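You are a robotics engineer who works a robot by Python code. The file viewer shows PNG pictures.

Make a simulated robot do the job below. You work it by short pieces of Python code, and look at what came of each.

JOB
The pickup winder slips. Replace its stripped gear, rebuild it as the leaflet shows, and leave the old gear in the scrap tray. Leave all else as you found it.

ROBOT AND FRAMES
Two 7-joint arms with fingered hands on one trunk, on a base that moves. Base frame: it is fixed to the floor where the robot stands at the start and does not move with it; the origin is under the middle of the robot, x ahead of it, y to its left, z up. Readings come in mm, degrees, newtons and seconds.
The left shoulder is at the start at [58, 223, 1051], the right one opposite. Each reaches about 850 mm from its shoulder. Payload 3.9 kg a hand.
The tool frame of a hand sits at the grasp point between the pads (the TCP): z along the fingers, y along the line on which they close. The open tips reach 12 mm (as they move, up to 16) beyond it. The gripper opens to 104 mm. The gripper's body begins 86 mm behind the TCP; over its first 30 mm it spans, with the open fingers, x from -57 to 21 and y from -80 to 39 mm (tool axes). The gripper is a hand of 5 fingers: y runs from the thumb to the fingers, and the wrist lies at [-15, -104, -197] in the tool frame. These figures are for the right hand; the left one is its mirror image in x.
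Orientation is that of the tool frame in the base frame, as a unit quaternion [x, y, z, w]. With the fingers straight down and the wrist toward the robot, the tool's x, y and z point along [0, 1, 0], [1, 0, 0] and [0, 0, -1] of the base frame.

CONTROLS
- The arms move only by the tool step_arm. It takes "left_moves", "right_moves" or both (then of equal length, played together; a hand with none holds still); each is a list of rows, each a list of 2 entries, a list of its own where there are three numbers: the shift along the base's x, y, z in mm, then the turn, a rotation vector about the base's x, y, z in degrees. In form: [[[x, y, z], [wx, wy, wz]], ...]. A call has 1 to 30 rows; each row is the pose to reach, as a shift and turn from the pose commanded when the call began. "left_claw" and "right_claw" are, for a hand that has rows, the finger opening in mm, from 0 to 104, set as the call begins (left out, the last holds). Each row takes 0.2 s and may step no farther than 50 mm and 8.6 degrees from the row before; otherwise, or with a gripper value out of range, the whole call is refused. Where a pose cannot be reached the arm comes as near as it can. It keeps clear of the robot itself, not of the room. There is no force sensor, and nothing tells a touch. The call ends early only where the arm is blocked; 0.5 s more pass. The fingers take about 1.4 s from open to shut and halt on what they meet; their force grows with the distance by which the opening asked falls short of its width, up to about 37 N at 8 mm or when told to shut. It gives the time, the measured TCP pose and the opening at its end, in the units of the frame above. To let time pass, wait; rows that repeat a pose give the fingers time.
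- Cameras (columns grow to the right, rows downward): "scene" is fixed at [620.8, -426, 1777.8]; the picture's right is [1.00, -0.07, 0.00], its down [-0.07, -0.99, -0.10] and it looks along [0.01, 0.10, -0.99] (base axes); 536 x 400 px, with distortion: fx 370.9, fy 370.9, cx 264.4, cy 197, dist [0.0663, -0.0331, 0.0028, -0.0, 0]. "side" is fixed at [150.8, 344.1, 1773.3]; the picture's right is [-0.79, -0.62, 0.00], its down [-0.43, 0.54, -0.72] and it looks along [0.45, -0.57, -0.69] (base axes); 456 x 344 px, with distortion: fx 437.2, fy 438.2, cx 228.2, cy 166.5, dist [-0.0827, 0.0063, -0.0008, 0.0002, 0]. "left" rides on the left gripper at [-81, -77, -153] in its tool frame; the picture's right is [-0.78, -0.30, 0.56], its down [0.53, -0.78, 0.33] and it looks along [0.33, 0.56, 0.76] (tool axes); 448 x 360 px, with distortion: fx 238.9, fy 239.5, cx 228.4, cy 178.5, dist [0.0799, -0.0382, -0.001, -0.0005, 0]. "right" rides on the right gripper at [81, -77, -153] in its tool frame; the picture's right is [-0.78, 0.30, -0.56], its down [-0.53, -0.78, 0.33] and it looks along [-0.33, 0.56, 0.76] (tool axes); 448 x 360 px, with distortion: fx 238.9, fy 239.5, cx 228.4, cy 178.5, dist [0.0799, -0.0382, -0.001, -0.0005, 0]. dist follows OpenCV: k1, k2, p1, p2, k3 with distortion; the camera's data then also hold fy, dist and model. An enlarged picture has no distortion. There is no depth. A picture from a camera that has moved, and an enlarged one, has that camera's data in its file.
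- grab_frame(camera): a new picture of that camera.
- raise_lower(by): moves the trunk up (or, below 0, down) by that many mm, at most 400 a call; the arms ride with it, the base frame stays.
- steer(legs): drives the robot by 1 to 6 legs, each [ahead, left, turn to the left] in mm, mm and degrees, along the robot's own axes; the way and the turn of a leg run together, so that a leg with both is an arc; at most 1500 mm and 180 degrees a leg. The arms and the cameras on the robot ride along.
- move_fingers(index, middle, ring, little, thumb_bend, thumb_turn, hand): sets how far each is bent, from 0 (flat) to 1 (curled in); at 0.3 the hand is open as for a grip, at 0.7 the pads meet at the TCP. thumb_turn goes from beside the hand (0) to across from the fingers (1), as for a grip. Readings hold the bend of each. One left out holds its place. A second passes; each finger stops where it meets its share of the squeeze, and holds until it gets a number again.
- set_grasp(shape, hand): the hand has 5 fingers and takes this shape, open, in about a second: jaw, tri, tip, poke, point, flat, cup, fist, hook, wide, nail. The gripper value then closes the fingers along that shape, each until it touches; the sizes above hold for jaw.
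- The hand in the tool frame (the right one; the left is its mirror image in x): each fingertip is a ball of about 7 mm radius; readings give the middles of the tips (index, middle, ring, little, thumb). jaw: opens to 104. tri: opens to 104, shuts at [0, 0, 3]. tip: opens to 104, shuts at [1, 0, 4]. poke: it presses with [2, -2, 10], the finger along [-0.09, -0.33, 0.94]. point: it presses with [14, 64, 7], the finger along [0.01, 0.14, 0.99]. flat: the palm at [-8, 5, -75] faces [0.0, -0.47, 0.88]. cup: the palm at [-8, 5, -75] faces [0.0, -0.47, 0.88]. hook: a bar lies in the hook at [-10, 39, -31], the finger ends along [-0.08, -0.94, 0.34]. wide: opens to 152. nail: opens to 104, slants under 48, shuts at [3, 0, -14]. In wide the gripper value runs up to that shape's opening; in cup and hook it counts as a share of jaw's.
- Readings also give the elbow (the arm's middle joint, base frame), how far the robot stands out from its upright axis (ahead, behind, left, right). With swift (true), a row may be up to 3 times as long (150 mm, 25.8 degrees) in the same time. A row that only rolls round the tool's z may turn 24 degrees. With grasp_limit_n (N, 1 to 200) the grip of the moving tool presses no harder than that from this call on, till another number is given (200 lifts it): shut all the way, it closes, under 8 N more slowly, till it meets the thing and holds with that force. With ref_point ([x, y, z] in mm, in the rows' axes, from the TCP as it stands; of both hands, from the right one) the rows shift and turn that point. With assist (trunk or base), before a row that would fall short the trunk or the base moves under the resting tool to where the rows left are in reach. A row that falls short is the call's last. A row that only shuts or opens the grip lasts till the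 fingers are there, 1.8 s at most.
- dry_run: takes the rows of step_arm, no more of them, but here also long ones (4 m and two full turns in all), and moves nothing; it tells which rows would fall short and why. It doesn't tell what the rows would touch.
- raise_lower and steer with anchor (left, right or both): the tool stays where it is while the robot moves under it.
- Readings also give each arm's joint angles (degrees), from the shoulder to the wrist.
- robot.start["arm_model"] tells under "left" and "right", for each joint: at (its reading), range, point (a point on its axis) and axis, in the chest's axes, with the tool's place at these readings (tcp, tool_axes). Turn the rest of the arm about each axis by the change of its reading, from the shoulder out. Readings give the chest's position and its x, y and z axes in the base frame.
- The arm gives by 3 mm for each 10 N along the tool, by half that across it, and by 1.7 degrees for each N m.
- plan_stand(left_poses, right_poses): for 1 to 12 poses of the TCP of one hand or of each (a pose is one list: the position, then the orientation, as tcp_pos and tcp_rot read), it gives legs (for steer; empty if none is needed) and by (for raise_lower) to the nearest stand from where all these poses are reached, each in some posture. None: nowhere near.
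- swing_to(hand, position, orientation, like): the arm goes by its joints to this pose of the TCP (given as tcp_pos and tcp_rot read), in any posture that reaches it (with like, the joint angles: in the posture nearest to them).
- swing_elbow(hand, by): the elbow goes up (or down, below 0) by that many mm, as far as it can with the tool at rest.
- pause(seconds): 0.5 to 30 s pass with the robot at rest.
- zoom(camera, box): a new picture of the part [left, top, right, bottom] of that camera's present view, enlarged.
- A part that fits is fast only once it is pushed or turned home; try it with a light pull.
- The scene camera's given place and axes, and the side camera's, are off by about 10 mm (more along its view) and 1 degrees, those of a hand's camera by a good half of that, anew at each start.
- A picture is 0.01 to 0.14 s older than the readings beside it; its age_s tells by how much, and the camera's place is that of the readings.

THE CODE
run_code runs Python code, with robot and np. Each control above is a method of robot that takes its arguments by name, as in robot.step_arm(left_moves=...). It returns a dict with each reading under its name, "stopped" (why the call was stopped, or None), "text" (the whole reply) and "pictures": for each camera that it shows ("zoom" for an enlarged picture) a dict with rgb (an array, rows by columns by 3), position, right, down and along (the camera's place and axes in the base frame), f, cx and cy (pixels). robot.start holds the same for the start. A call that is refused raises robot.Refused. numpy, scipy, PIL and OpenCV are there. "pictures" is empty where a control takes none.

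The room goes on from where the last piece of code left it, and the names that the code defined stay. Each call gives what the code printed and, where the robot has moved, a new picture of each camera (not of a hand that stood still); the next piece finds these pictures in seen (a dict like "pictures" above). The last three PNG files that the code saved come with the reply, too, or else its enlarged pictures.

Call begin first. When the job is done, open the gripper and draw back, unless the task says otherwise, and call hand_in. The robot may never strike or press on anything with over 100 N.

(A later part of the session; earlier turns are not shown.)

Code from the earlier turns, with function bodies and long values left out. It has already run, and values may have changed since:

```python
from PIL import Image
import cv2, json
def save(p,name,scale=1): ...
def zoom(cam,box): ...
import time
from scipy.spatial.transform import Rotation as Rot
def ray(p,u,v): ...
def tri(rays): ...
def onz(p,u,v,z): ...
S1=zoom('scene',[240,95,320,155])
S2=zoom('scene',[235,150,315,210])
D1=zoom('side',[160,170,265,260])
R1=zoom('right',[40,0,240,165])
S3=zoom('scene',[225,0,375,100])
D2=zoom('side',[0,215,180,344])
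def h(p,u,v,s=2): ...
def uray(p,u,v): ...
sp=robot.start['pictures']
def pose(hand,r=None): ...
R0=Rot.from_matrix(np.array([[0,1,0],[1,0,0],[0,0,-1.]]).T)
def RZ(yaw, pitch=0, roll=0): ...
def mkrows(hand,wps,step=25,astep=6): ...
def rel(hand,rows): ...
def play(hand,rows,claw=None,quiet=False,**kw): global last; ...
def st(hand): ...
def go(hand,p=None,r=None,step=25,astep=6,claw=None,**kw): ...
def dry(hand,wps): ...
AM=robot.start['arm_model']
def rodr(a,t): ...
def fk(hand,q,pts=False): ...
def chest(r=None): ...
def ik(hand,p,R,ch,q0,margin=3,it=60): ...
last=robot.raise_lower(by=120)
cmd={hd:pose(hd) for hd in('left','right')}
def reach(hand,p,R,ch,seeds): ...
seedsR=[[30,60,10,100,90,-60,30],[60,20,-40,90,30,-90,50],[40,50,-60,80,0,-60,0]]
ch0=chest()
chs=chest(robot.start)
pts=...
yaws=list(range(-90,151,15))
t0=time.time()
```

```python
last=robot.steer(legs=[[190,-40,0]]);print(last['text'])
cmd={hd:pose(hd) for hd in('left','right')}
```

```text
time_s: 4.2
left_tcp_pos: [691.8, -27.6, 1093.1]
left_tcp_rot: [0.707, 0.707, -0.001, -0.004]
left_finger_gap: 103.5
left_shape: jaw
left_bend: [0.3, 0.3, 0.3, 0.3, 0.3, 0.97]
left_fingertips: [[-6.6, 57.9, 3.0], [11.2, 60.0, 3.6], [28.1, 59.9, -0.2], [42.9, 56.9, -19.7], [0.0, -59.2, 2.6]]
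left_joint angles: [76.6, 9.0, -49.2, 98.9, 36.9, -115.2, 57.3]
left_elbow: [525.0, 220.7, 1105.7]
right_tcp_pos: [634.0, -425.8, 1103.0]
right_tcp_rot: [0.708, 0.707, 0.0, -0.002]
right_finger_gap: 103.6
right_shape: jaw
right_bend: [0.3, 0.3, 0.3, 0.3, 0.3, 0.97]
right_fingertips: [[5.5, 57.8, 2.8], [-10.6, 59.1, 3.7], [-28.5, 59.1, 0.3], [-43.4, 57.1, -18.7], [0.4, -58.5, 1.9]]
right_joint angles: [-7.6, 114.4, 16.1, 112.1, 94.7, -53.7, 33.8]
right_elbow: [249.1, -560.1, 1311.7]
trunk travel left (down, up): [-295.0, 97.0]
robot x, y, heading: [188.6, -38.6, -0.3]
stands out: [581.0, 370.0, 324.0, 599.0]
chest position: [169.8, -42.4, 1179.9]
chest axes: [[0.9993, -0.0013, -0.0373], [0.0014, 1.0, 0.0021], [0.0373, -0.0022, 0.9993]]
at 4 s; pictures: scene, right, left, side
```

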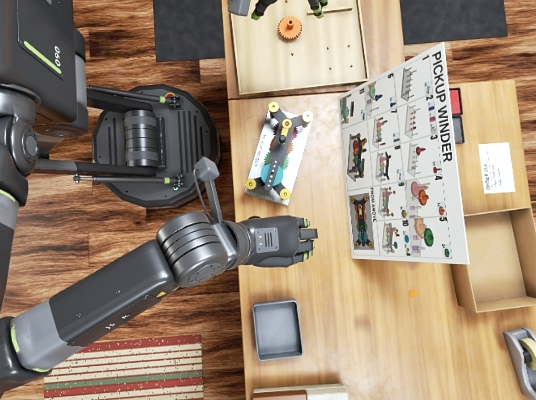

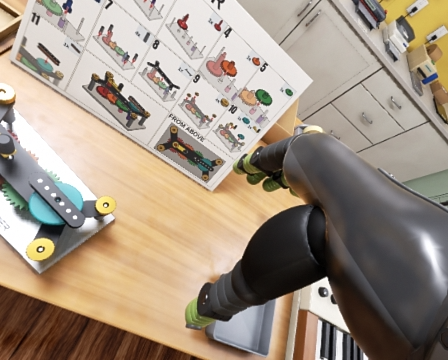

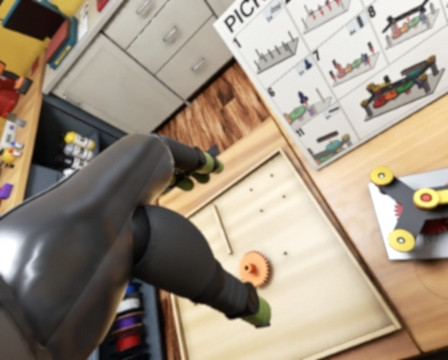

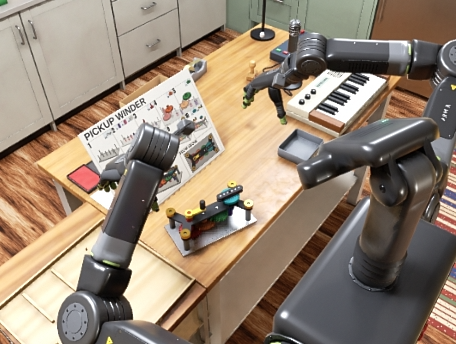

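```python
import pickle
BASECAM={'scene':(536,400),'side':(456,344),'left':(448,360),'right':(448,360)}
def grab(cam): 
    p=robot.grab_frame(camera=cam)['pictures'][cam];p['cam']=cam;return p
def zoom(cam,box):
    p=robot.zoom(camera=cam,box=[int(round(b)) for b in box])['pictures']['zoom'];p['cam']=cam;return p
def CR(p): return np.array([p['right'],p['down'],p['along']],float).T
CAL={c:np.zeros(6) for c in BASECAM}
def cpose(p,cal=None):
    c=CAL[p['cam']] if cal is None else cal
    R=Rot.from_matrix(CR(p)).as_matrix()
    return np.array(p['position'],float)+R@c[:3],R@Rot.from_rotvec(np.radians(c[3:6])).as_matrix()
def proj(p,X,cal=None):
    o,R=cpose(p,cal);Y=(np.asarray(X,float)-o)@R
    x=Y[...,0]/Y[...,2];y=Y[...,1]/Y[...,2]
    if 'dist' in p:
        k1,k2,p1,p2,k3=p['dist'];r2=np.minimum(x*x+y*y,2.0);g=1+k1*r2+k2*r2*r2+k3*r2**3
        x,y=x*g+2*p1*x*y+p2*(r2+2*x*x),y*g+p1*(r2+2*y*y)+2*p2*x*y
    return np.stack([p['cx']+p['f']*x,p['cy']+p.get('fy',p['f'])*y],-1)
def ray(p,u,v):
    o,R=cpose(p)
    if 'dist' in p:
        K=np.array([[p['f'],0,p['cx']],[0,p['fy'],p['cy']],[0,0,1.]])
        x,y=cv2.undistortPoints(np.array([[[u,v]]],float),K,np.array(p['dist'],float))[0,0]
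    else: x,y=(u-p['cx'])/p['f'],(v-p['cy'])/p['f']
    d=R@np.array([x,y,1]);return o,d/np.linalg.norm(d)
def look(cam,X,half,full=None):
    full=full or grab(cam);o,R=cpose(full);u,v=proj(full,X);W,H=BASECAM[cam]
    dz=(np.asarray(X)-o)@R[:,2]
    hh=min(max(full['f']*half/dz,H/12),H/2);hw=hh*W/H
    u=np.clip(u,hw,W-hw);v=np.clip(v,hh,H-hh)
    return zoom(cam,[u-hw,v-hh,u+hw,v+hh])
def tiles(cam,n=2):
    W,H=BASECAM[cam]
    return [zoom(cam,[i*W/n,j*H/n,(i+1)*W/n,(j+1)*H/n]) for j in range(n) for i in range(n)]
def mont(ims,name,cols=3,scale=1):
    ims=[i['rgb'] if isinstance(i,dict) else i for i in ims]
    if scale!=1: ims=[cv2.resize(i,None,fx=scale,fy=scale,interpolation=cv2.INTER_CUBIC if scale>1 else cv2.INTER_AREA) for i in ims]
    H=max(i.shape[0] for i in ims);W=max(i.shape[1] for i in ims);rows=(len(ims)+cols-1)//cols
    M=np.zeros((H*rows,W*min(cols,len(ims)),3),np.uint8)
    for k,i in enumerate(ims):M[k//cols*H:k//cols*H+i.shape[0],k%cols*W:k%cols*W+i.shape[1]]=i
    Image.fromarray(M).save(name)
go('left',[620,200,1060],RZ(0))
views=[]
def snap(cam):
    f=grab(cam);v={'cam':cam,'full':f,'w1':look(cam,[695,-155,885],75,f),'w2':look(cam,[640,-300,885],75,f),'l1':look(cam,[890,-190,910],140,f),'l2':look(cam,[890,-400,910],140,f),'pose':pose(cam) if cam in cmd else None}
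    views.append(v);return v
go('right',[560,-520,1100],RZ(0))
snap('scene');snap('side')
t0=time.time()
for p,r in [([600,-400,1030],RZ(0,10)),([620,-330,1000],RZ(30,10)),([660,-260,1000],RZ(10,0)),([620,-300,1010],RZ(-25,15))]:
    go('right',p,r);snap('right')
print(time.time()-t0)
mont([v['full'] for v in views[2:]],'a.png',2)
```

```text
left t 6.6 pos [ 617.4  204.1 1060.1] err [-2.6  4.1  0.1] rerr [ 0.08 -0.08 -0.08] gap 103.5 J [ 73  60 -50 127  63 -95  56]
right t 8.7 pos [ 555.4 -518.5 1102.4] err [-4.6  1.5  2.4] rerr [ 0.08 -0.08 -0.16] gap 103.6 J [ 42 110 -31 112 100 -58  14]
right t 10.5 pos [ 598.8 -395.4 1030.3] err [-1.2  4.6  0.3] rerr [-0.3  -0.06 -0.27] gap 103.6 J [ 33  92 -27 132  60 -58  50]
right t 12.5 pos [ 620.  -327.6 1001.4] err [0.  2.4 1.4] rerr [ 0.02 -0.08  0.12] gap 103.6 J [ 35  78 -28 123  77 -54  11]
right t 13.9 pos [ 659.3 -258.8  998. ] err [-0.7  1.2 -2. ] rerr [-0.24 -0.1  -0.18] gap 103.6 J [ 55  50 -41 120  52 -90  40]
right t 15.7 pos [ 617.7 -299.5 1011.2] err [-2.3  0.5  1.2] rerr [ 0.04 -0.49  0.13] gap 103.6 J [  50   51  -44  138   22 -112   74]
24.45116877555847
at 16 s; pictures: scene, right, left, side, a.png
```

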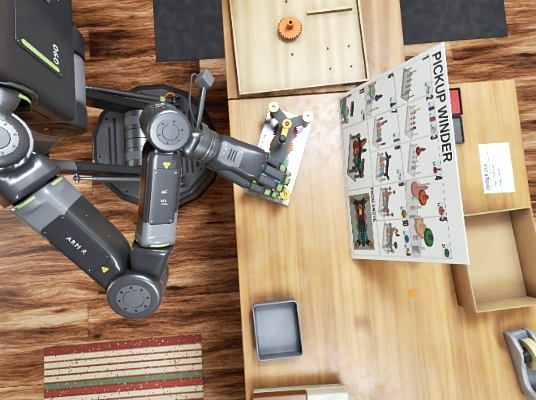

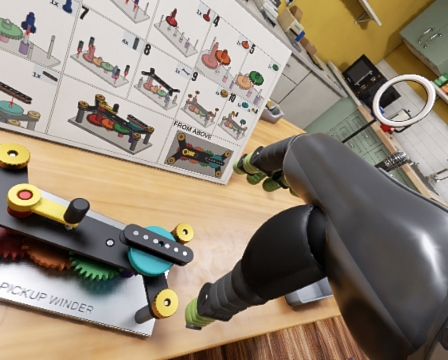

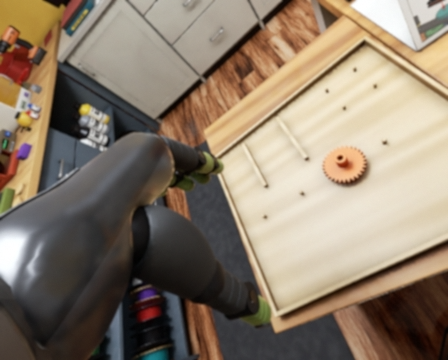

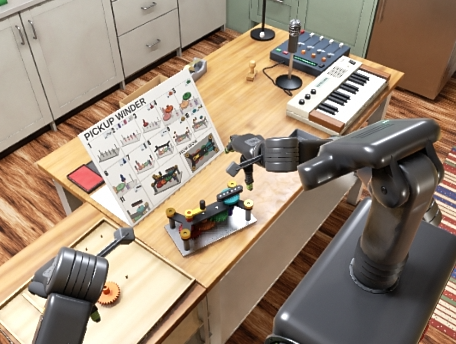

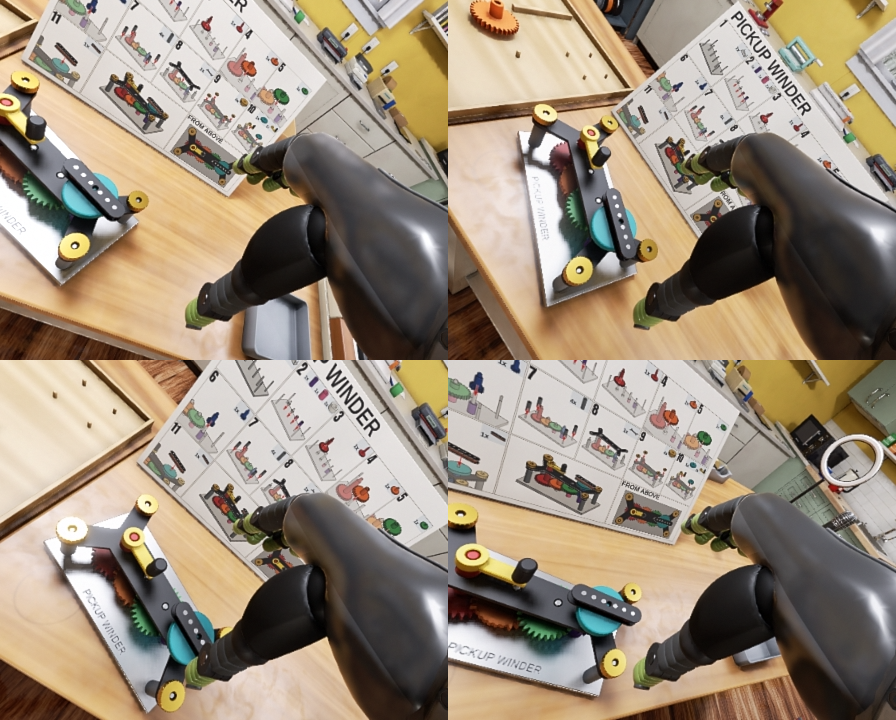

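```python
def wait(s=0.5,hand=None):
    global last
    last=robot.pause(seconds=s)
    if hand:st(hand)
wait(1,'right');wait(1,'right');st('left')
print(last['chest position'],last['robot x, y, heading'],last['right_elbow'])
for p,r in [([700,-330,1040],RZ(60,0)),([680,-280,1040],RZ(45,-15)),([660,-380,980],RZ(0,-10)),([560,-380,960],RZ(20,35))]:
    go('right',p,r);wait(0.5,'right');snap('right');print(last['chest position'],last['robot x, y, heading'],last['right_elbow'])
go('right',[560,-520,1080],RZ(0))
mont([v['full'] for v in views[6:]],'a.png',2)
```

```text
right t 16.7 pos [ 618.  -299.7 1011.3] err [-2.   0.3  1.3] rerr [-0.09 -0.29  0.2 ] gap 103.6 J [  50   51  -44  138   23 -112   74]
right t 17.7 pos [ 618.  -299.7 1011.2] err [-2.   0.3  1.2] rerr [-0.09 -0.29  0.2 ] gap 103.6 J [  50   51  -44  138   23 -112   74]
left t 17.7 pos [ 618.1  203.2 1058.2] err [-1.9  3.2 -1.8] rerr [ 0.08 -0.08  0.  ] gap 103.5 J [ 72  60 -51 127  63 -95  56]
[166.7, -39.1, 1182.6] [188.6, -38.5, -0.3] [379.0, -511.1, 1046.3]
right t 21.7 pos [ 697.2 -329.8 1039. ] err [-2.8  0.2 -1. ] rerr [ 0.11 -0.03  0.2 ] gap 103.6 J [ 64  52 -36  87  91 -88 -33]
right t 22.2 pos [ 697.2 -329.8 1039. ] err [-2.8  0.2 -1. ] rerr [0.25 0.05 0.09] gap 103.6 J [ 64  52 -36  87  91 -88 -33]
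[167.8, -39.2, 1184.3] [188.6, -38.5, -0.3] [400.2, -511.6, 1100.6]
right t 23.5 pos [ 676.3 -278.6 1042.6] err [-3.7  1.4  2.6] rerr [ 0.12 -0.19 -0.16] gap 103.6 J [ 73  46 -47  95  79 -97  -3]
right t 24.0 pos [ 677.7 -279.  1039.5] err [-2.3  1.  -0.5] rerr [ 0.27 -0.12 -0.08] gap 103.6 J [ 73  46 -47  95  79 -97  -4]
[167.5, -38.6, 1181.9] [188.6, -38.5, -0.3] [436.4, -485.0, 1115.9]
right t 26.1 pos [ 657.3 -379.6  981.5] err [-2.7  0.4  1.5] rerr [-0.2  -0.26 -0.39] gap 103.6 J [ 57  64 -43 108  64 -86  34]
right t 26.6 pos [ 656.9 -381.7  981.9] err [-3.1 -1.7  1.9] rerr [-0.18 -0.26 -0.23] gap 103.6 J [ 57  64 -43 108  64 -86  34]
[168.1, -40.7, 1183.6] [188.6, -38.5, -0.3] [343.6, -547.6, 1103.2]
right t 28.8 pos [ 556.3 -380.4  960.9] err [-3.7 -0.4  0.9] rerr [ 0.03 -0.36 -0.11] gap 103.6 J [  88  108 -115  133  -42   -9  115]
right t 29.3 pos [ 555.9 -380.4  961.5] err [-4.1 -0.4  1.5] rerr [ 0.02 -0.18 -0.19] gap 103.6 J [  88  108 -115  133  -41   -9  114]
[165.5, -40.3, 1181.9] [188.6, -38.5, -0.3] [121.7, -579.2, 1178.5]
right t 31.4 pos [ 555.7 -521.3 1080.5] err [-4.3 -1.3  0.5] rerr [-0.16 -0.32 -0.08] gap 103.6 J [  5 146 -36 114  -8  20 140]
at 31 s; pictures: scene, right, side, a.png
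```

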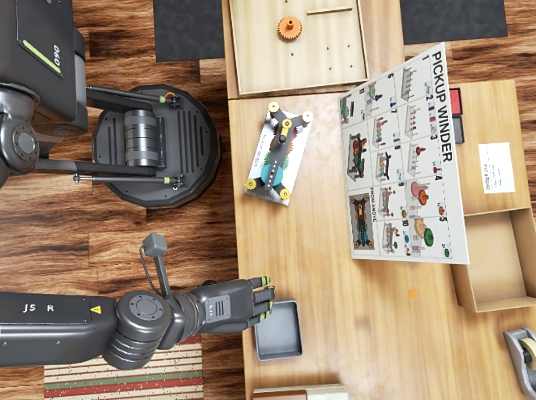

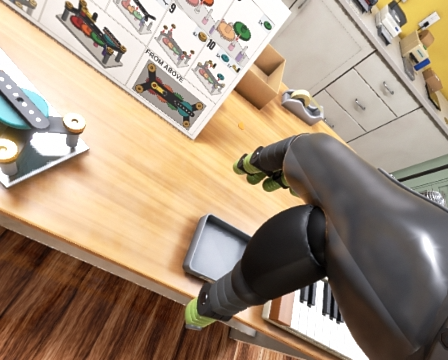

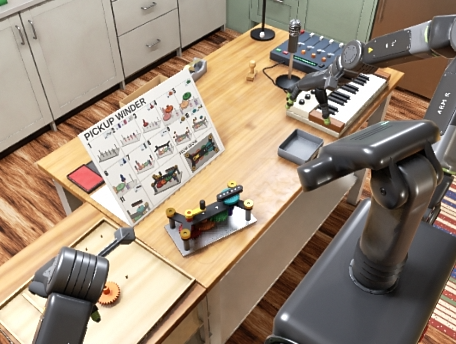

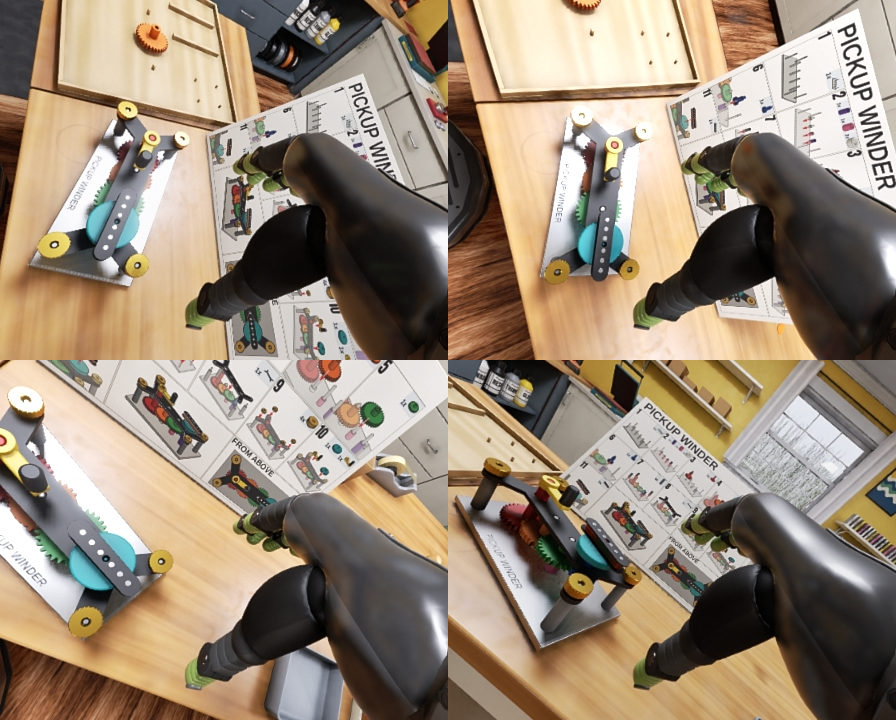

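```python
for v,(p,r) in zip(views[2:],[([600,-400,1030],RZ(0,10)),([620,-330,1000],RZ(30,10)),([660,-260,1000],RZ(10,0)),([620,-300,1010],RZ(-25,15)),([700,-330,1040],RZ(60,0)),([680,-280,1040],RZ(45,-15)),([660,-380,980],RZ(0,-10)),([560,-380,960],RZ(20,35))]):
    v['cmd']=(np.array(p,float),r)
for p,r in [([660,-30,1040],RZ(-30,0)),([700,-100,1020],RZ(-60,0)),([640,-120,1000],RZ(-20,10)),([680,-130,1040],RZ(-45,-12)),([640,-30,980],RZ(-50,25))]:
    go('left',p,r);wait(0.5);v=snap('left');v['cmd']=cmd['left']
go('left',[620,200,1060],RZ(0))
mont([v['full'] for v in views[10:]],'a.png',3)
mont([views[i][k] for i in (3,9,11) for k in('w1','w2')],'b.png',2,1.5)
```

```text
left t 34.5 pos [ 657.4  -27.  1041.8] err [-2.6  3.   1.8] rerr [0.04 0.16 0.  ] gap 103.5 J [ 78  25 -62 109  58 -89  44]
left t 36.6 pos [ 699.8  -99.  1022.1] err [-0.2  1.   2.1] rerr [0.08 0.14 0.27] gap 103.5 J [ 79  15 -63  86  71 -75   5]
left t 38.9 pos [ 636.8 -118.6 1002.6] err [-3.2  1.4  2.6] rerr [-0.24 -0.17 -0.05] gap 103.5 J [ 73  12 -71 112  32 -92  65]
left t 41.1 pos [ 677.8 -126.9 1042.4] err [-2.2  3.1  2.4] rerr [-0.14 -0.16 -0.22] gap 103.5 J [ 84   4 -64  79  66 -90  23]
left t 43.5 pos [637.  -28.9 982.1] err [-3.   1.1  2.1] rerr [-0.1  -0.2  -0.21] gap 103.5 J [ 53  40 -57 122  45 -51  24]
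left t 47.1 pos [ 619.7  202.9 1061.8] err [-0.3  2.9  1.8] rerr [-0.24 -0.41  0.  ] gap 103.5 J [ 68  58 -44 127  61 -98  54]
at 47 s; pictures: scene, left, side, a.png, b.png
```

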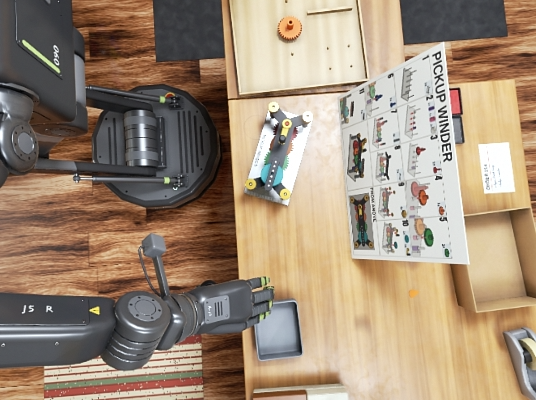

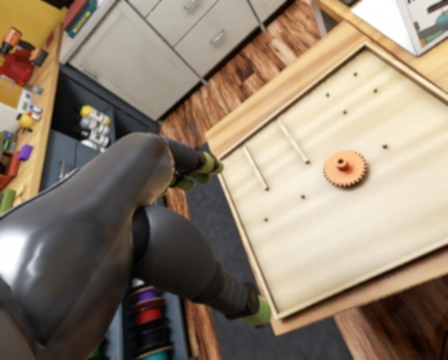

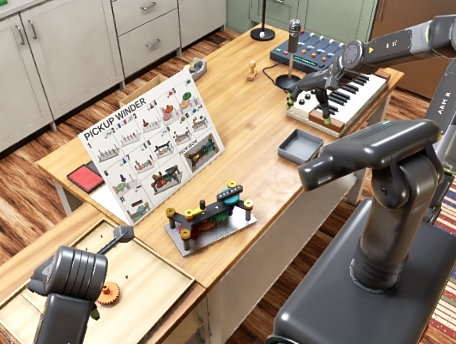

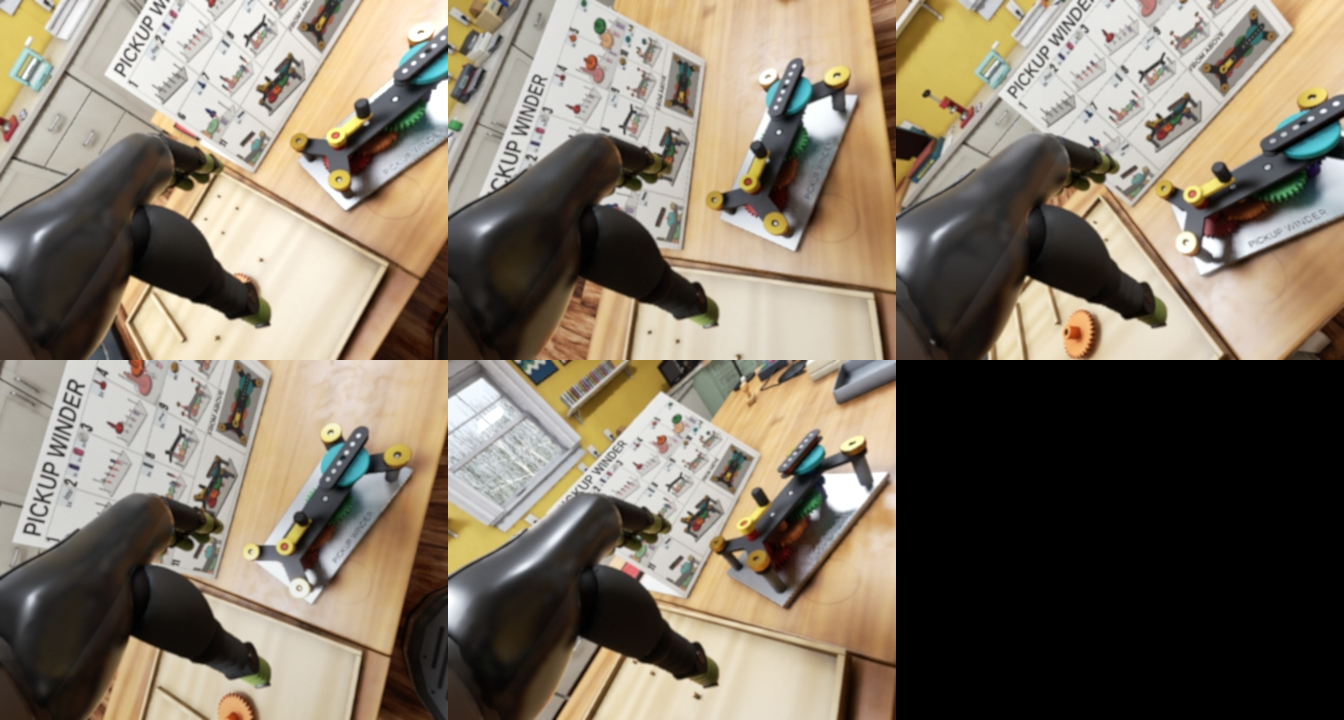

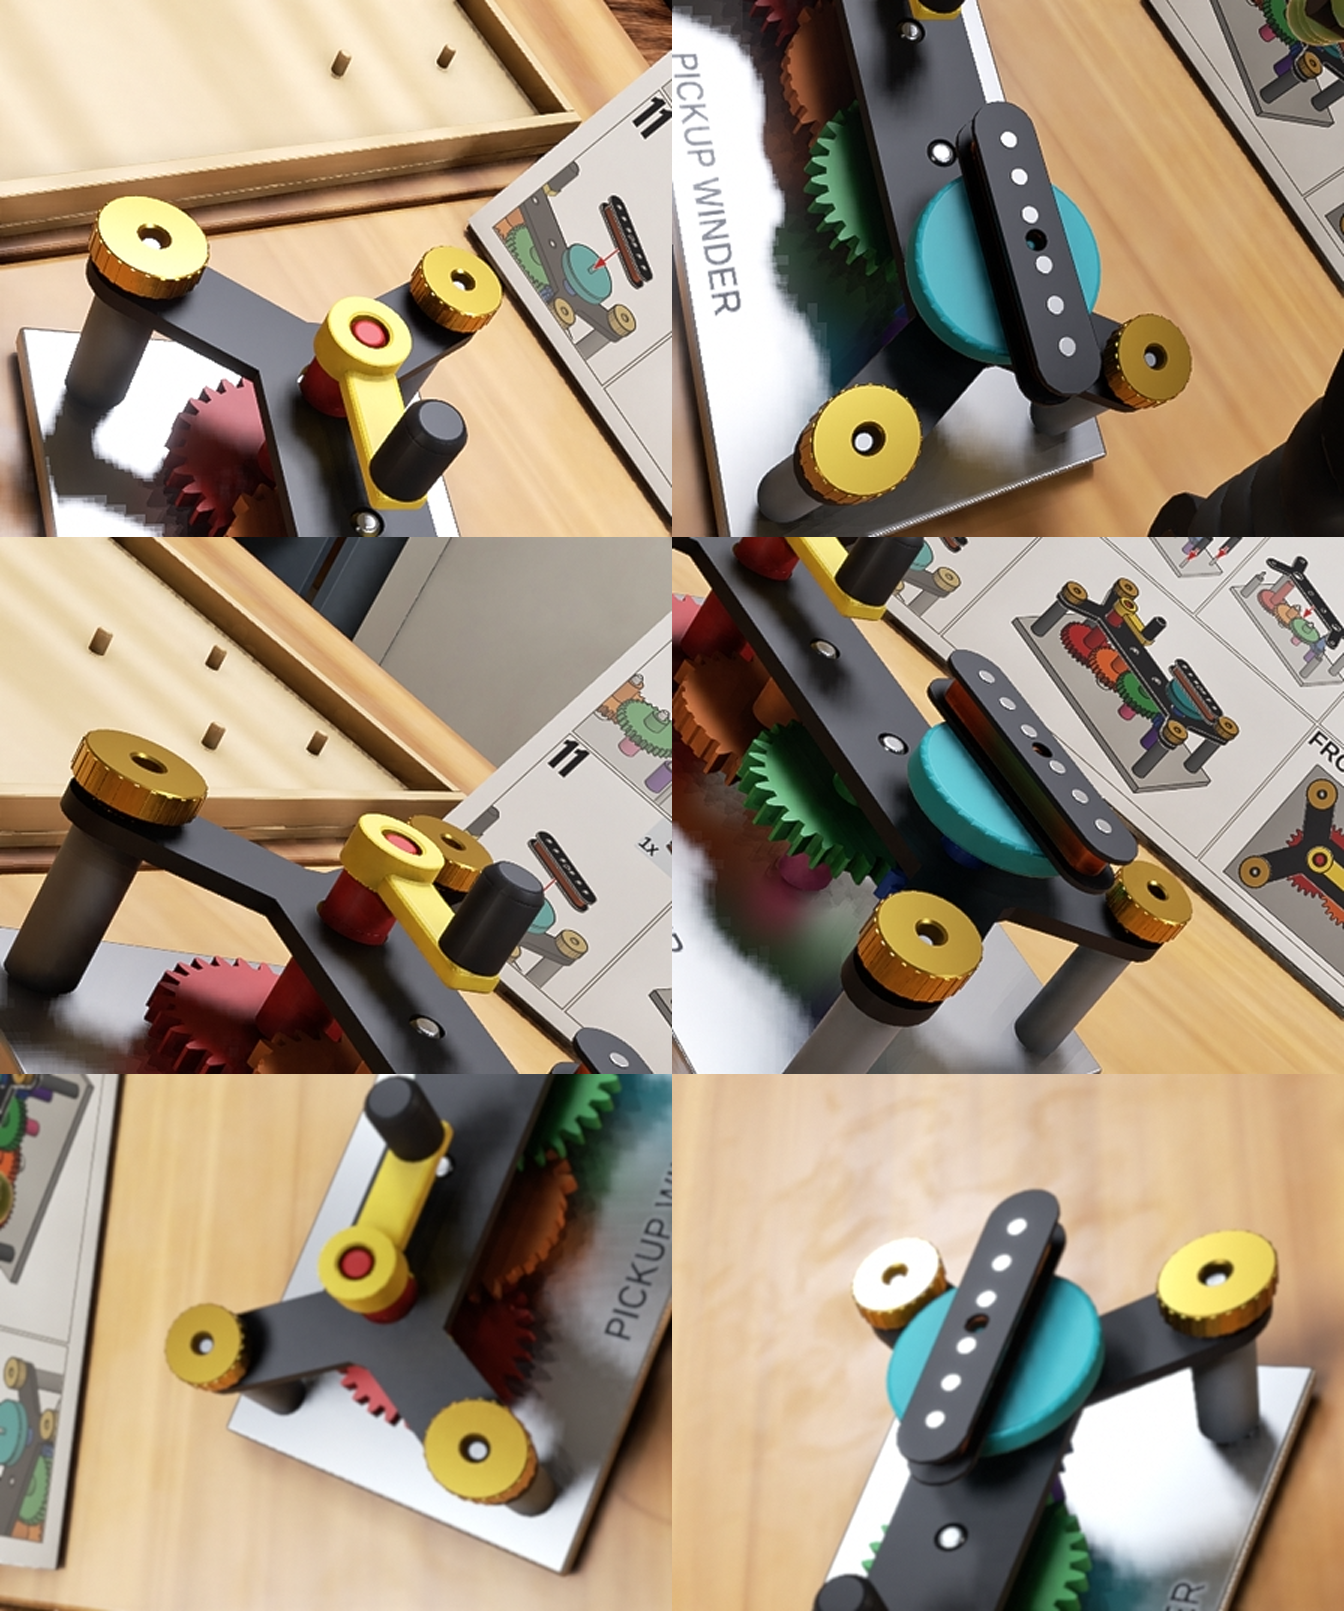

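```python
def rect(p,O,ex,ey,w,h,s):
    # picture of the plane O+u*ex+v*ey, s px per mm
    uu,vv=np.meshgrid(np.arange(int(w*s))/s,np.arange(int(h*s))/s)
    X=np.asarray(O,float)+uu[...,None]*np.asarray(ex,float)+vv[...,None]*np.asarray(ey,float)
    m=proj(p,X).astype(np.float32)
    return cv2.remap(p['rgb'],m[...,0],m[...,1],cv2.INTER_CUBIC)
LO=np.array([987,-83,1068.]);Lx=np.array([0,-1,0.]);Ly=np.array([840,0,815.])-np.array([989,0,1066.]);Ly/=np.linalg.norm(Ly)
s=1.5
def lrect(p):return rect(p,LO,Lx,Ly,430,295,s)
def gray(a):return cv2.cvtColor(a,cv2.COLOR_RGB2GRAY)
ref_p=zoom('scene',[300,40,600-90,270]) if 0 else None
refs=[views[0]['l1'],views[0]['l2']]
a,b=lrect(refs[0]),lrect(refs[1]);REF=a.copy();cut=int(215*s);REF[:,cut:]=b[:,cut:]
gref=gray(REF);sift=cv2.SIFT_create();kr,dr=sift.detectAndCompute(gref,None)
feat=cv2.goodFeaturesToTrack(cv2.GaussianBlur(gref,(0,0),1.5),120,0.02,22,blockSize=9)[:,0].round().astype(int)
feat=[f for f in feat if 25<f[0]<gref.shape[1]-25 and 25<f[1]<gref.shape[0]-25]
obs=[] # (view, key, point id, u, v)
for vi,v in enumerate(views):
    cnt=0
    for key in('l1','l2'):
        p=v[key];g=gray(lrect(p));k,d=sift.detectAndCompute(g,None)
        if d is None or len(k)<10:continue
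        ms=[m for m,n in cv2.BFMatcher().knnMatch(dr,d,k=2) if m.distance<.75*n.distance and np.hypot(*(np.array(kr[m.queryIdx].pt)-k[m.trainIdx].pt))<70]
        if len(ms)<15:continue
        Hm,inl=cv2.findHomography(np.float32([kr[m.queryIdx].pt for m in ms]),np.float32([k[m.trainIdx].pt for m in ms]),cv2.RANSAC,2.0)
        if Hm is None or inl.sum()<12:continue
        w=cv2.warpPerspective(g,Hm,g.shape[::-1],flags=cv2.WARP_INVERSE_MAP|cv2.INTER_CUBIC)
        gr=cv2.GaussianBlur(gref,(0,0),1.2).astype(np.float32);w=cv2.GaussianBlur(w,(0,0),1.2).astype(np.float32)
        for fi,(x,y) in enumerate(feat):
            c=cv2.matchTemplate(w[y-20:y+21,x-20:x+21],gr[y-15:y+16,x-15:x+16],cv2.TM_CCOEFF_NORMED)
            j,i=np.unravel_index(c.argmax(),c.shape)
            if c.max()<.9 or not(0<i<10 and 0<j<10):continue
            dx=i-5+.5*(c[j,i-1]-c[j,i+1])/(c[j,i-1]-2*c[j,i]+c[j,i+1]);dy=j-5+.5*(c[j-1,i]-c[j+1,i])/(c[j-1,i]-2*c[j,i]+c[j+1,i])
            q=Hm@[x+dx,y+dy,1];q=q[:2]/q[2]/s
            u,vv=proj(p,LO+q[0]*Lx+q[1]*Ly);obs.append((vi,key,('L',fi),u,vv));cnt+=1
    print(vi,v['cam'],cnt)
P={('L',fi):LO+x/s*Lx+y/s*Ly for fi,(x,y) in enumerate(feat)}
def top(p,X,half=25,s=4):
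    X=np.asarray(X,float);return rect(p,X+[-half,half,0],[1,0,0],[0,-1,0],2*half,2*half,s)
mont([REF],'a.png')
```

```text
0 scene 114
1 side 129
2 right 98
3 right 53
4 right 58
5 right 126
6 right 35
7 right 28
8 right 70
9 right 85
10 left 92
11 left 81
12 left 97
13 left 74
14 left 112
at 47 s; pictures: a.png
```

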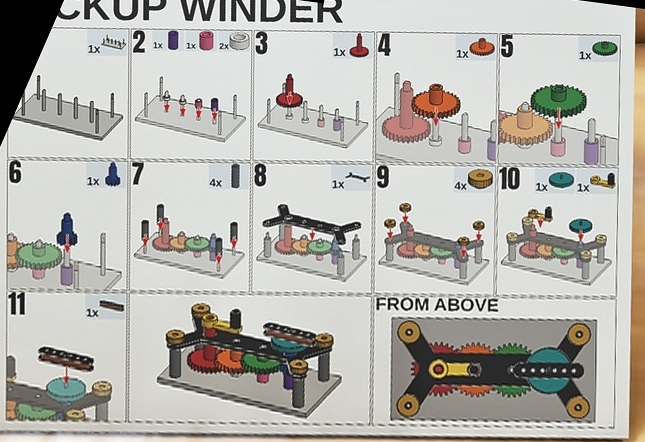

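```python
from scipy.sparse import lil_matrix
cams=['scene','side','right','left']
DV={}
def comb(c,d): return c+d
def BA():
    ids=sorted({o[2] for o in obs},key=str);ids=[i for i in ids if len({o[0] for o in obs if o[2]==i})>=3];ix={k:i for i,k in enumerate(ids)}
    ob=[o for o in obs if o[2] in ix]
    grp={}
    for o in ob:grp.setdefault((o[0],o[1]),[]).append(o)
    G=[(vi,key,np.array([ix[o[2]] for o in l]),np.array([o[3:5] for o in l]),np.array([1.0 if o[2][0]=='L' else 2.0 for o in l])) for (vi,key),l in grp.items()]
    nv=len(views);n0=24+6*nv
    x0=np.r_[np.concatenate([CAL[c] for c in cams]),np.concatenate([DV.get(i,np.zeros(6)) for i in range(nv)]),np.concatenate([P[i] for i in ids])]
    sg=np.r_[[10,10,15,1,1,1]*2,[6,6,6,.6,.6,.6]*2,np.concatenate([[1,1,1,.15,.15,.15] if v['cam'] in cmd else [1e-3]*6 for v in views])]
    def res(x):
        X=x[n0:].reshape(-1,3);out=[]
        for vi,key,I,uv,w in G:
            ci=cams.index(views[vi]['cam']);c=x[6*ci:6*ci+6]+x[24+6*vi:30+6*vi]
            out.append(((proj(views[vi][key],X[I],c)-uv)/0.4*w[:,None]).ravel())
        return np.r_[np.concatenate(out),x[:n0]/sg]
    def jac(x):
        r0=res(x);J=np.zeros((len(r0),len(x)));X=x[n0:].reshape(-1,3);k=0
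        for vi,key,I,uv,w in G:
            ci=cams.index(views[vi]['cam']);c=x[6*ci:6*ci+6]+x[24+6*vi:30+6*vi];p=views[vi][key];b=proj(p,X[I],c);n=2*len(I);W=w[:,None]/0.4
            for j in range(6):
                d=((proj(p,X[I],c+np.eye(6)[j]*1e-4)-b)/1e-4*W).ravel();J[k:k+n,6*ci+j]=d;J[k:k+n,24+6*vi+j]=d
            for j in range(3):
                d=((proj(p,X[I]+np.eye(3)[j]*1e-3,c)-b)/1e-3*W).ravel();J[k+np.arange(n),n0+3*np.repeat(I,2)+j]=d
            k+=n
        J[k:,:n0]=np.diag(1/sg);return r0,J,k
    x=x0
    for it in range(14):
        r,J,k=jac(x);w=np.ones(len(r))
        if it>1:w[:k]=1/np.sqrt(1+(r[:k]/2)**2)
        A=(J*w[:,None]);Hh=A.T@A+1e-7*np.eye(len(x));x=x-np.linalg.solve(Hh,A.T@(r*w))
    r=res(x);print('median px',np.median(np.abs(r[:k]))*.4,'90%',np.percentile(np.abs(r[:k]),90)*.4)
    sd=np.sqrt(np.diag(np.linalg.inv(Hh)))
    for i,c in enumerate(cams):CAL[c]=x[6*i:6*i+6];print(c,CAL[c],'sd',sd[6*i:6*i+6])
    for i in range(nv):DV[i]=x[24+6*i:30+6*i]
    for i,kk in enumerate(ids):P[kk]=x[n0+3*i:n0+3*i+3]
    return {kk:sd[n0+3*i:n0+3*i+3] for i,kk in enumerate(ids)}
sd=BA()
print(np.array([DV[i] for i in range(len(views))]))
for p in(S1,S2,S3):p['cam']='scene'
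for p in(D1,D2):p['cam']='side'
R1['cam']='right'
W={'NL':tri([h(S1,450,155),h(D1,245,481)]),'FL':tri([h(S1,902,283),h(D1,133,314)]),'NR':tri([h(S2,214,448),h(D1,734,252)]),'FR':tri([h(S2,670,580),h(D1,607,104)]),'bob':tri([h(S2,498,312),h(D1,590,164)]),'hub':tri([h(S1,628,376),h(D1,275,328)]),'knob':tri([h(S1,568,561),h(D1,378,242)]),'cNR':tri([h(S2,122,562),h(D1,795,385)]),'gear':tri([h(S3,468,193),h(D2,541,384)])}
for k in W:print(k,W[k])
```

```text
median px 0.056344680410916226 90% 0.1491754564635613
scene [-0.04  1.82 20.65 -0.77 -0.25  0.02] sd [1.76 1.72 4.38 0.11 0.12 0.14]
side [ 1.78  0.2  -9.16  0.2   0.18  0.07] sd [2.62 2.38 5.81 0.11 0.13 0.14]
right [ 1.89 -0.31  2.69  0.3  -0.27 -0.14] sd [1.1  0.97 1.68 0.12 0.12 0.13]
left [-1.03 -2.22  0.01  0.26  0.25  0.06] sd [1.38 1.07 1.82 0.13 0.12 0.14]
[[-0.    0.    0.   -0.   -0.    0.  ]
 [ 0.    0.   -0.    0.    0.    0.  ]
 [ 0.33  0.47 -0.41 -0.07  0.03  0.08]
 [ 0.32  0.21 -0.34  0.01  0.04 -0.14]
 [-0.12  0.08  0.89 -0.01 -0.02 -0.01]
 [ 0.3  -0.34  0.17  0.05  0.02 -0.02]
 [-0.09 -0.53 -0.57  0.01  0.01  0.04]
 [ 0.41  0.09  0.26  0.08  0.07 -0.01]
 [-0.88 -0.44  0.   -0.08 -0.05  0.07]
 [-0.21  0.45  0.08  0.02 -0.1  -0.02]
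 [-0.18  0.04 -0.21  0.04  0.04  0.08]
 [-0.32  0.14 -1.12  0.03 -0.04 -0.03]
 [-0.24  0.2   0.74 -0.06 -0.11 -0.08]
 [ 0.32  0.05  0.23  0.01 -0.    0.05]
 [ 0.38 -0.49  0.36  0.    0.12 -0.02]]
NL (array([ 660.89, -131.78,  879.52]), [0.08519771934637775, 0.08519771934661918])
FL (array([ 741.33, -162.03,  879.34]), [0.25163821533617253, 0.2516382153361057])
NR (array([ 592.  , -315.25,  879.86]), [0.03888421295628398, 0.03888421295650338])
FR (array([ 672.33, -345.28,  880.14]), [0.06719739847255729, 0.0671973984724796])
bob (array([ 644.24, -298.3 ,  905.61]), [0.1752799118511044, 0.17527991185112884])
hub (array([ 688.98, -179.54,  893.58]), [0.11674560376710102, 0.11674560376703251])
knob (array([ 674.12, -217.71,  914.52]), [0.2570720295454709, 0.2570720295454752])
cNR (array([ 570.18, -327.47,  810.2 ]), [0.13017240939679015, 0.13017240939694064])
gear (array([722.07,  95.1 , 845.97]), [0.05944746967048493, 0.059447469670496994])
at 47 s; pictures: none, as the robot has not moved
```

```python
from scipy.ndimage import map_coordinates, gaussian_filter1d
def circ(p,X,r,win=1.5,cal=None,n=72,it=3,freeR=False,arc=None,ret=False,sign=None):
    X=np.array(X,float);img=p['rgb'].astype(np.float32);th=np.linspace(0,2*np.pi,n,endpoint=False) if arc is None else np.radians(np.linspace(arc[0],arc[1],n))
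    e=np.stack([np.cos(th),np.sin(th),0*th],1)
    for k in range(it):
        rr=np.arange(max(r-win,.1),r+win+1e-6,.05);m=proj(p,X+rr[None,:,None]*e[:,None,:],cal)
        ok=((m[...,0]>1)&(m[...,0]<img.shape[1]-2)&(m[...,1]>1)&(m[...,1]<img.shape[0]-2)).all(1)
        if ok.sum()<n*.4:return None
        pr=np.stack([map_coordinates(img[...,c],[m[...,1],m[...,0]],order=1,mode='nearest') for c in range(3)],-1)
        gg=gaussian_filter1d(pr,3,axis=1,order=1,mode='nearest')
        g=np.linalg.norm(gg,axis=-1) if sign is None else np.maximum(0,gg@np.array(sign,float))
        j=g.argmax(1);ro=rr[j];w0=ok*np.minimum(1,g.max(1)/(np.median(g.max(1))+1e-6))*(j>0)*(j<len(rr)-1)
        A=np.c_[e[:,:2],np.ones(n)] if freeR else e[:,:2];y=ro-r;w=w0.copy()
        for q in range(8):
            sol=np.linalg.lstsq(A*w[:,None],y*w,rcond=None)[0];rs=y-A@sol;w=w0/np.sqrt(1+(rs/.15)**2)**2
        X[:2]+=sol[:2]
        if freeR:r+=sol[2]
        win=max(.7,win*.7)
    return X,r,float(((np.abs(rs)<.25)&ok).mean())
ax=W['hub'][0][:2]-W['bob'][0][:2];print('axis',np.degrees(np.arctan2(ax[1],ax[0])),np.linalg.norm(ax))
LM={k:(W[k][0].copy(),12.,'w1' if k in('NL','FL') else 'w2') for k in('NL','FL','NR','FR')}
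for i,(u,v) in enumerate([(544,154),(526,213),(509,272),(487,349),(469,408),(452,468)]):
    LM['d%d'%i]=(onz(S2,u/2-.25,v/2-.25,905.6),2.1,'w2')
LM['hub']=(W['hub'][0].copy(),3.8,'w1')
ims=[]
for k,(X,r,key) in LM.items():
    print(k,X,[ (lambda c:None if c is None else (np.round(c[0][:2]-X[:2],1).tolist(),round(c[1],2),round(c[2],1)))(circ(views[i][key],X,r,1.5,CAL[views[i]['cam']]+DV[i],freeR=True)) for i in (0,1,3,5,6,11)])
mont([top(views[i][LM[k][2]],LM[k][0],18,4) for k in ('NL','NR','d2','hub') for i in(0,1,3,5,6,9,11,12)],'a.png',8)
MOUNT={}
for hd in('right','left'):
    L=[]
    for i,v in enumerate(views):
        if v['cam']==hd:
            pc,rc=v['cmd'];o,R=cpose(v['full'],DV[i]);o0,R0_=cpose(v['full'],np.zeros(6))
            m=np.array([81 if hd=='right' else -81,-77,-153.])
            print(hd,'solved-cmd',o-pc-rc.apply(m),'pic-cmd',o0-pc-rc.apply(m),'rot',np.degrees(Rot.from_matrix(rc.as_matrix().T@R).as_rotvec()))
```

```text
axis 69.35504490722255 126.91042273776976
NL [ 660.89 -131.78  879.52] [([0.1, 0.0], np.float64(12.59), 1.0), ([-0.5, 0.3], np.float64(12.58), 0.9), ([-0.5, -0.7], np.float64(12.62), 0.9), None, ([-0.1, -0.2], np.float64(12.62), 0.9), ([-0.4, 0.6], np.float64(12.73), 0.8)]
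FL [ 741.33 -162.03  879.34] [([0.1, 0.1], np.float64(12.61), 1.0), ([-0.6, 0.4], np.float64(13.01), 0.6), ([-0.2, -0.2], np.float64(12.67), 0.7), ([0.0, 0.3], np.float64(12.87), 0.6), ([-0.1, -0.1], np.float64(12.55), 0.9), ([-0.5, 0.3], np.float64(12.73), 0.7)]
NR [ 592.   -315.25  879.86] [([-0.2, 0.3], np.float64(12.77), 0.7), ([-0.6, 0.5], np.float64(12.68), 0.9), ([-0.3, -0.1], np.float64(12.57), 0.9), ([-0.5, 0.3], np.float64(12.59), 0.9), ([-0.3, 0.1], np.float64(12.68), 0.8), ([-0.4, 1.2], np.float64(12.55), 0.9)]
FR [ 672.33 -345.28  880.14] [([0.4, -0.1], np.float64(12.76), 0.7), ([-0.7, 0.5], np.float64(12.5), 0.8), ([-0.4, -0.2], np.float64(12.7), 0.7), ([-0.6, 0.3], np.float64(12.5), 0.9), ([-0.0, -0.3], np.float64(12.81), 0.6), ([-0.5, 1.4], np.float64(12.57), 0.7)]
d0 [ 654.62 -270.78  905.6 ] [([-0.0, 0.0], np.float64(2.32), 1.0), ([-0.5, 0.0], np.float64(2.36), 1.0), ([-0.6, -0.4], np.float64(2.29), 1.0), ([-0.5, -0.1], np.float64(2.4), 1.0), ([-0.2, -0.2], np.float64(2.28), 1.0), ([-0.6, 0.4], np.float64(2.38), 1.0)]
d1 [ 650.64 -281.03  905.6 ] [([0.1, -0.0], np.float64(2.31), 1.0), ([-0.4, -0.0], np.float64(2.36), 1.0), ([-0.5, -0.5], np.float64(2.3), 1.0), ([-0.4, -0.2], np.float64(2.38), 1.0), ([-0.1, -0.3], np.float64(2.31), 1.0), ([-0.5, 0.4], np.float64(2.39), 1.0)]
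d2 [ 646.86 -291.27  905.6 ] [([0.0, -0.1], np.float64(2.31), 1.0), ([-0.5, -0.2], np.float64(2.31), 0.9), ([-0.5, -0.5], np.float64(2.28), 1.0), ([-0.5, -0.3], np.float64(2.35), 1.0), ([-0.1, -0.3], np.float64(2.29), 1.0), ([-0.5, 0.3], np.float64(2.37), 1.0)]
d3 [ 641.96 -304.6   905.6 ] [([-0.0, 0.1], np.float64(2.27), 1.0), ([-0.4, -0.0], np.float64(2.34), 0.9), ([-0.5, -0.2], np.float64(2.3), 1.0), ([-0.5, -0.1], np.float64(2.34), 1.0), ([-0.2, -0.0], np.float64(2.28), 1.0), ([-0.5, 0.5], np.float64(2.39), 1.0)]
d4 [ 638.01 -314.78  905.6 ] [([0.1, 0.0], np.float64(2.27), 1.0), ([-0.3, -0.1], np.float64(2.36), 1.0), ([-0.4, -0.3], np.float64(2.32), 1.0), ([-0.4, -0.2], np.float64(2.3), 1.0), ([-0.1, -0.1], np.float64(2.28), 1.0), ([-0.4, 0.5], np.float64(2.38), 1.0)]
d5 [ 634.24 -325.12  905.6 ] [([-0.0, 0.1], np.float64(2.28), 1.0), ([-0.5, -0.2], np.float64(2.33), 1.0), ([-0.5, -0.2], np.float64(2.34), 1.0), ([-0.5, -0.2], np.float64(2.32), 1.0), ([-0.2, -0.0], np.float64(2.29), 1.0), ([-0.5, 0.5], np.float64(2.38), 1.0)]
hub [ 688.98 -179.54  893.58] [([0.0, 0.2], np.float64(5.33), 1.0), ([-0.1, -0.2], np.float64(5.28), 1.0), ([-0.1, -0.2], np.float64(5.3), 1.0), ([-0.1, 0.1], np.float64(5.3), 1.0), ([-0.1, 0.3], np.float64(5.32), 1.0), ([-0.5, 0.2], np.float64(5.19), 1.0)]
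right solved-cmd [-0.75  5.03  1.44] pic-cmd [-0.2  5.4  1.2] rot [-39.08  38.45 143.69]
right solved-cmd [-1.48  0.98  0.51] pic-cmd [-1.32  1.35  0.2 ] rot [-38.69  38.73 143.48]
right solved-cmd [-1.47  2.32 -1.27] pic-cmd [-1.9  2.5 -0.5] rot [-39.03  38.38 143.6 ]
right solved-cmd [-4.23  0.66  1.2 ] pic-cmd [-4.54  0.92  0.94] rot [-38.57  39.12 143.67]
right solved-cmd [-3.29 -0.59 -0.14] pic-cmd [-2.85 -0.92 -0.7 ] rot [-38.48  38.58 143.55]
right solved-cmd [-3.58  0.23  1.14] pic-cmd [-4.03  0.42  1.18] rot [-38.64  38.8  143.71]
right solved-cmd [-3.01 -0.38  2.3 ] pic-cmd [-3.04 -1.3   2.65] rot [-38.96  38.71 143.72]
right solved-cmd [-4.53 -0.27  2.26] pic-cmd [-4.46 -0.13  2.74] rot [-38.88  38.66 143.56]
left solved-cmd [-2.85  3.97  0.55] pic-cmd [-2.82  3.85  0.3 ] rot [ -38.36  -38.43 -143.64]
left solved-cmd [-1.12 -0.06  0.58] pic-cmd [-0.75 -0.58 -0.4 ] rot [ -38.84  -38.35 -143.85]
left solved-cmd [-2.2   1.86  0.96] pic-cmd [-2.77  1.49  1.4 ] rot [ -38.56  -38.72 -143.71]
left solved-cmd [-2.22  2.17  1.07] pic-cmd [-2.06  2.21  1.43] rot [ -38.52  -38.52 -143.54]
left solved-cmd [-2.51  0.46 -0.12] pic-cmd [-2.53  1.17 -0.02] rot [ -38.49  -38.55 -143.49]
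at 47 s; pictures: a.png
```

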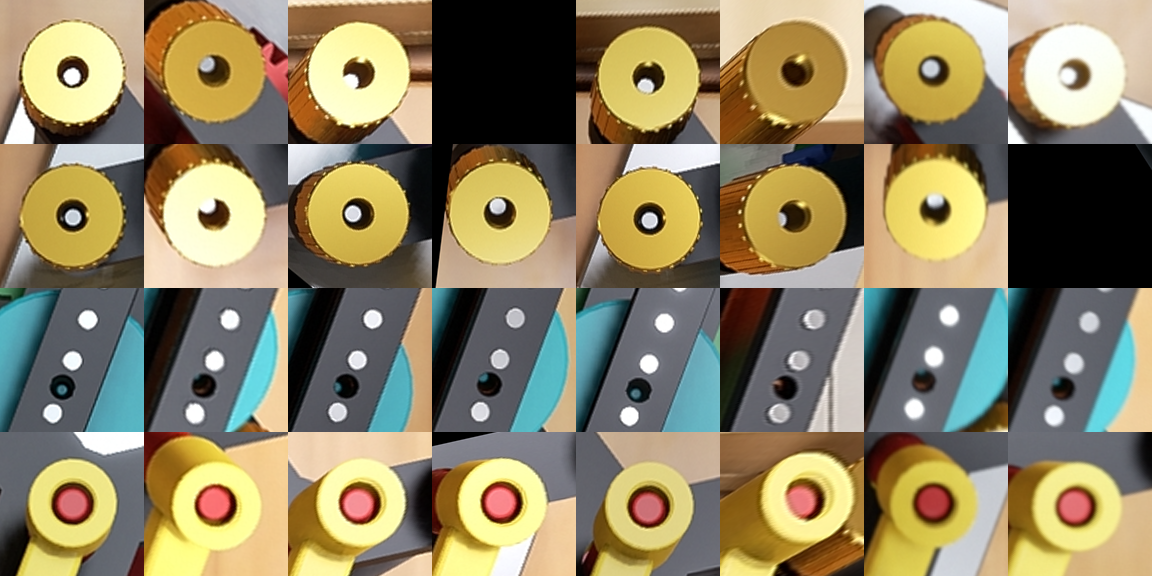

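```python
RAD={k:(12.62 if k in('NL','FL','NR','FR') else 5.3 if k=='hub' else 2.32) for k in LM}
for k in LM:P[('W',k)]=LM[k][0].copy()
for rep in range(2):
    obs=[o for o in obs if o[2][0]=='L']
    for k,(X,r,key) in LM.items():
        for i,v in enumerate(views):
            c=CAL[v['cam']]+DV[i];f=circ(v[key],P[('W',k)],RAD[k],1.3,c,freeR=True)
            if f is None or f[2]<.75 or abs(f[1]-RAD[k])>.2:continue
            obs.append((i,key,('W',k),*proj(v[key],f[0],c)))
    print(len([o for o in obs if o[2][0]=='W']));sd=BA()
for k in LM:print(k,P[('W',k)],sd.get(('W',k)))
print(np.array([DV[i] for i in range(len(views))]).std(0))
pickle.dump((views,CAL,P,DV),open('cal.pkl','wb'))
```

```text
125
median px 0.06565868081123938 90% 0.17837377113018815
scene [-1.28  2.76 22.07 -0.7  -0.19  0.01] sd [1.49 1.34 4.13 0.09 0.1  0.12]
side [ 1.51 -0.01 -6.04  0.19  0.19  0.13] sd [2.05 1.9  5.45 0.09 0.11 0.11]
right [ 1.67 -0.32  2.88  0.31 -0.28 -0.07] sd [1.01 0.87 1.55 0.11 0.11 0.11]
left [-1.54 -3.17  0.4   0.2   0.32  0.13] sd [1.27 0.93 1.69 0.12 0.11 0.12]
126
median px 0.0660224105659637 90% 0.1769179801504493
scene [-1.28  2.74 22.09 -0.7  -0.19  0.01] sd [1.49 1.34 4.13 0.09 0.1  0.12]
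side [ 1.5   0.02 -6.03  0.19  0.19  0.13] sd [2.05 1.9  5.45 0.09 0.11 0.11]
right [ 1.66 -0.33  2.89  0.31 -0.28 -0.07] sd [1.01 0.87 1.55 0.11 0.11 0.11]
left [-1.54 -3.16  0.42  0.2   0.32  0.13] sd [1.27 0.93 1.69 0.12 0.11 0.12]
NL [ 660.62 -131.77  879.64] [0.82 1.03 1.16]
FL [ 740.86 -161.97  879.69] [0.92 0.98 1.17]
NR [ 591.74 -314.8   879.61] [0.8  0.85 1.15]
FR [ 671.91 -344.88  879.76] [0.81 0.93 1.2 ]
d0 [ 654.12 -270.71  905.81] [0.75 0.81 1.15]
d1 [ 650.27 -280.99  905.8 ] [0.74 0.81 1.15]
d2 [ 646.4  -291.26  905.81] [0.75 0.81 1.15]
d3 [ 641.47 -304.33  905.85] [0.75 0.82 1.15]
d4 [ 637.62 -314.61  905.81] [0.75 0.83 1.15]
d5 [ 633.75 -324.88  905.82] [0.76 0.85 1.15]
hub [ 688.44 -179.49  894.49] [0.8  0.91 1.15]
[0.47 0.51 0.54 0.06 0.05 0.06]
at 47 s; pictures: none, as the robot has not moved
```

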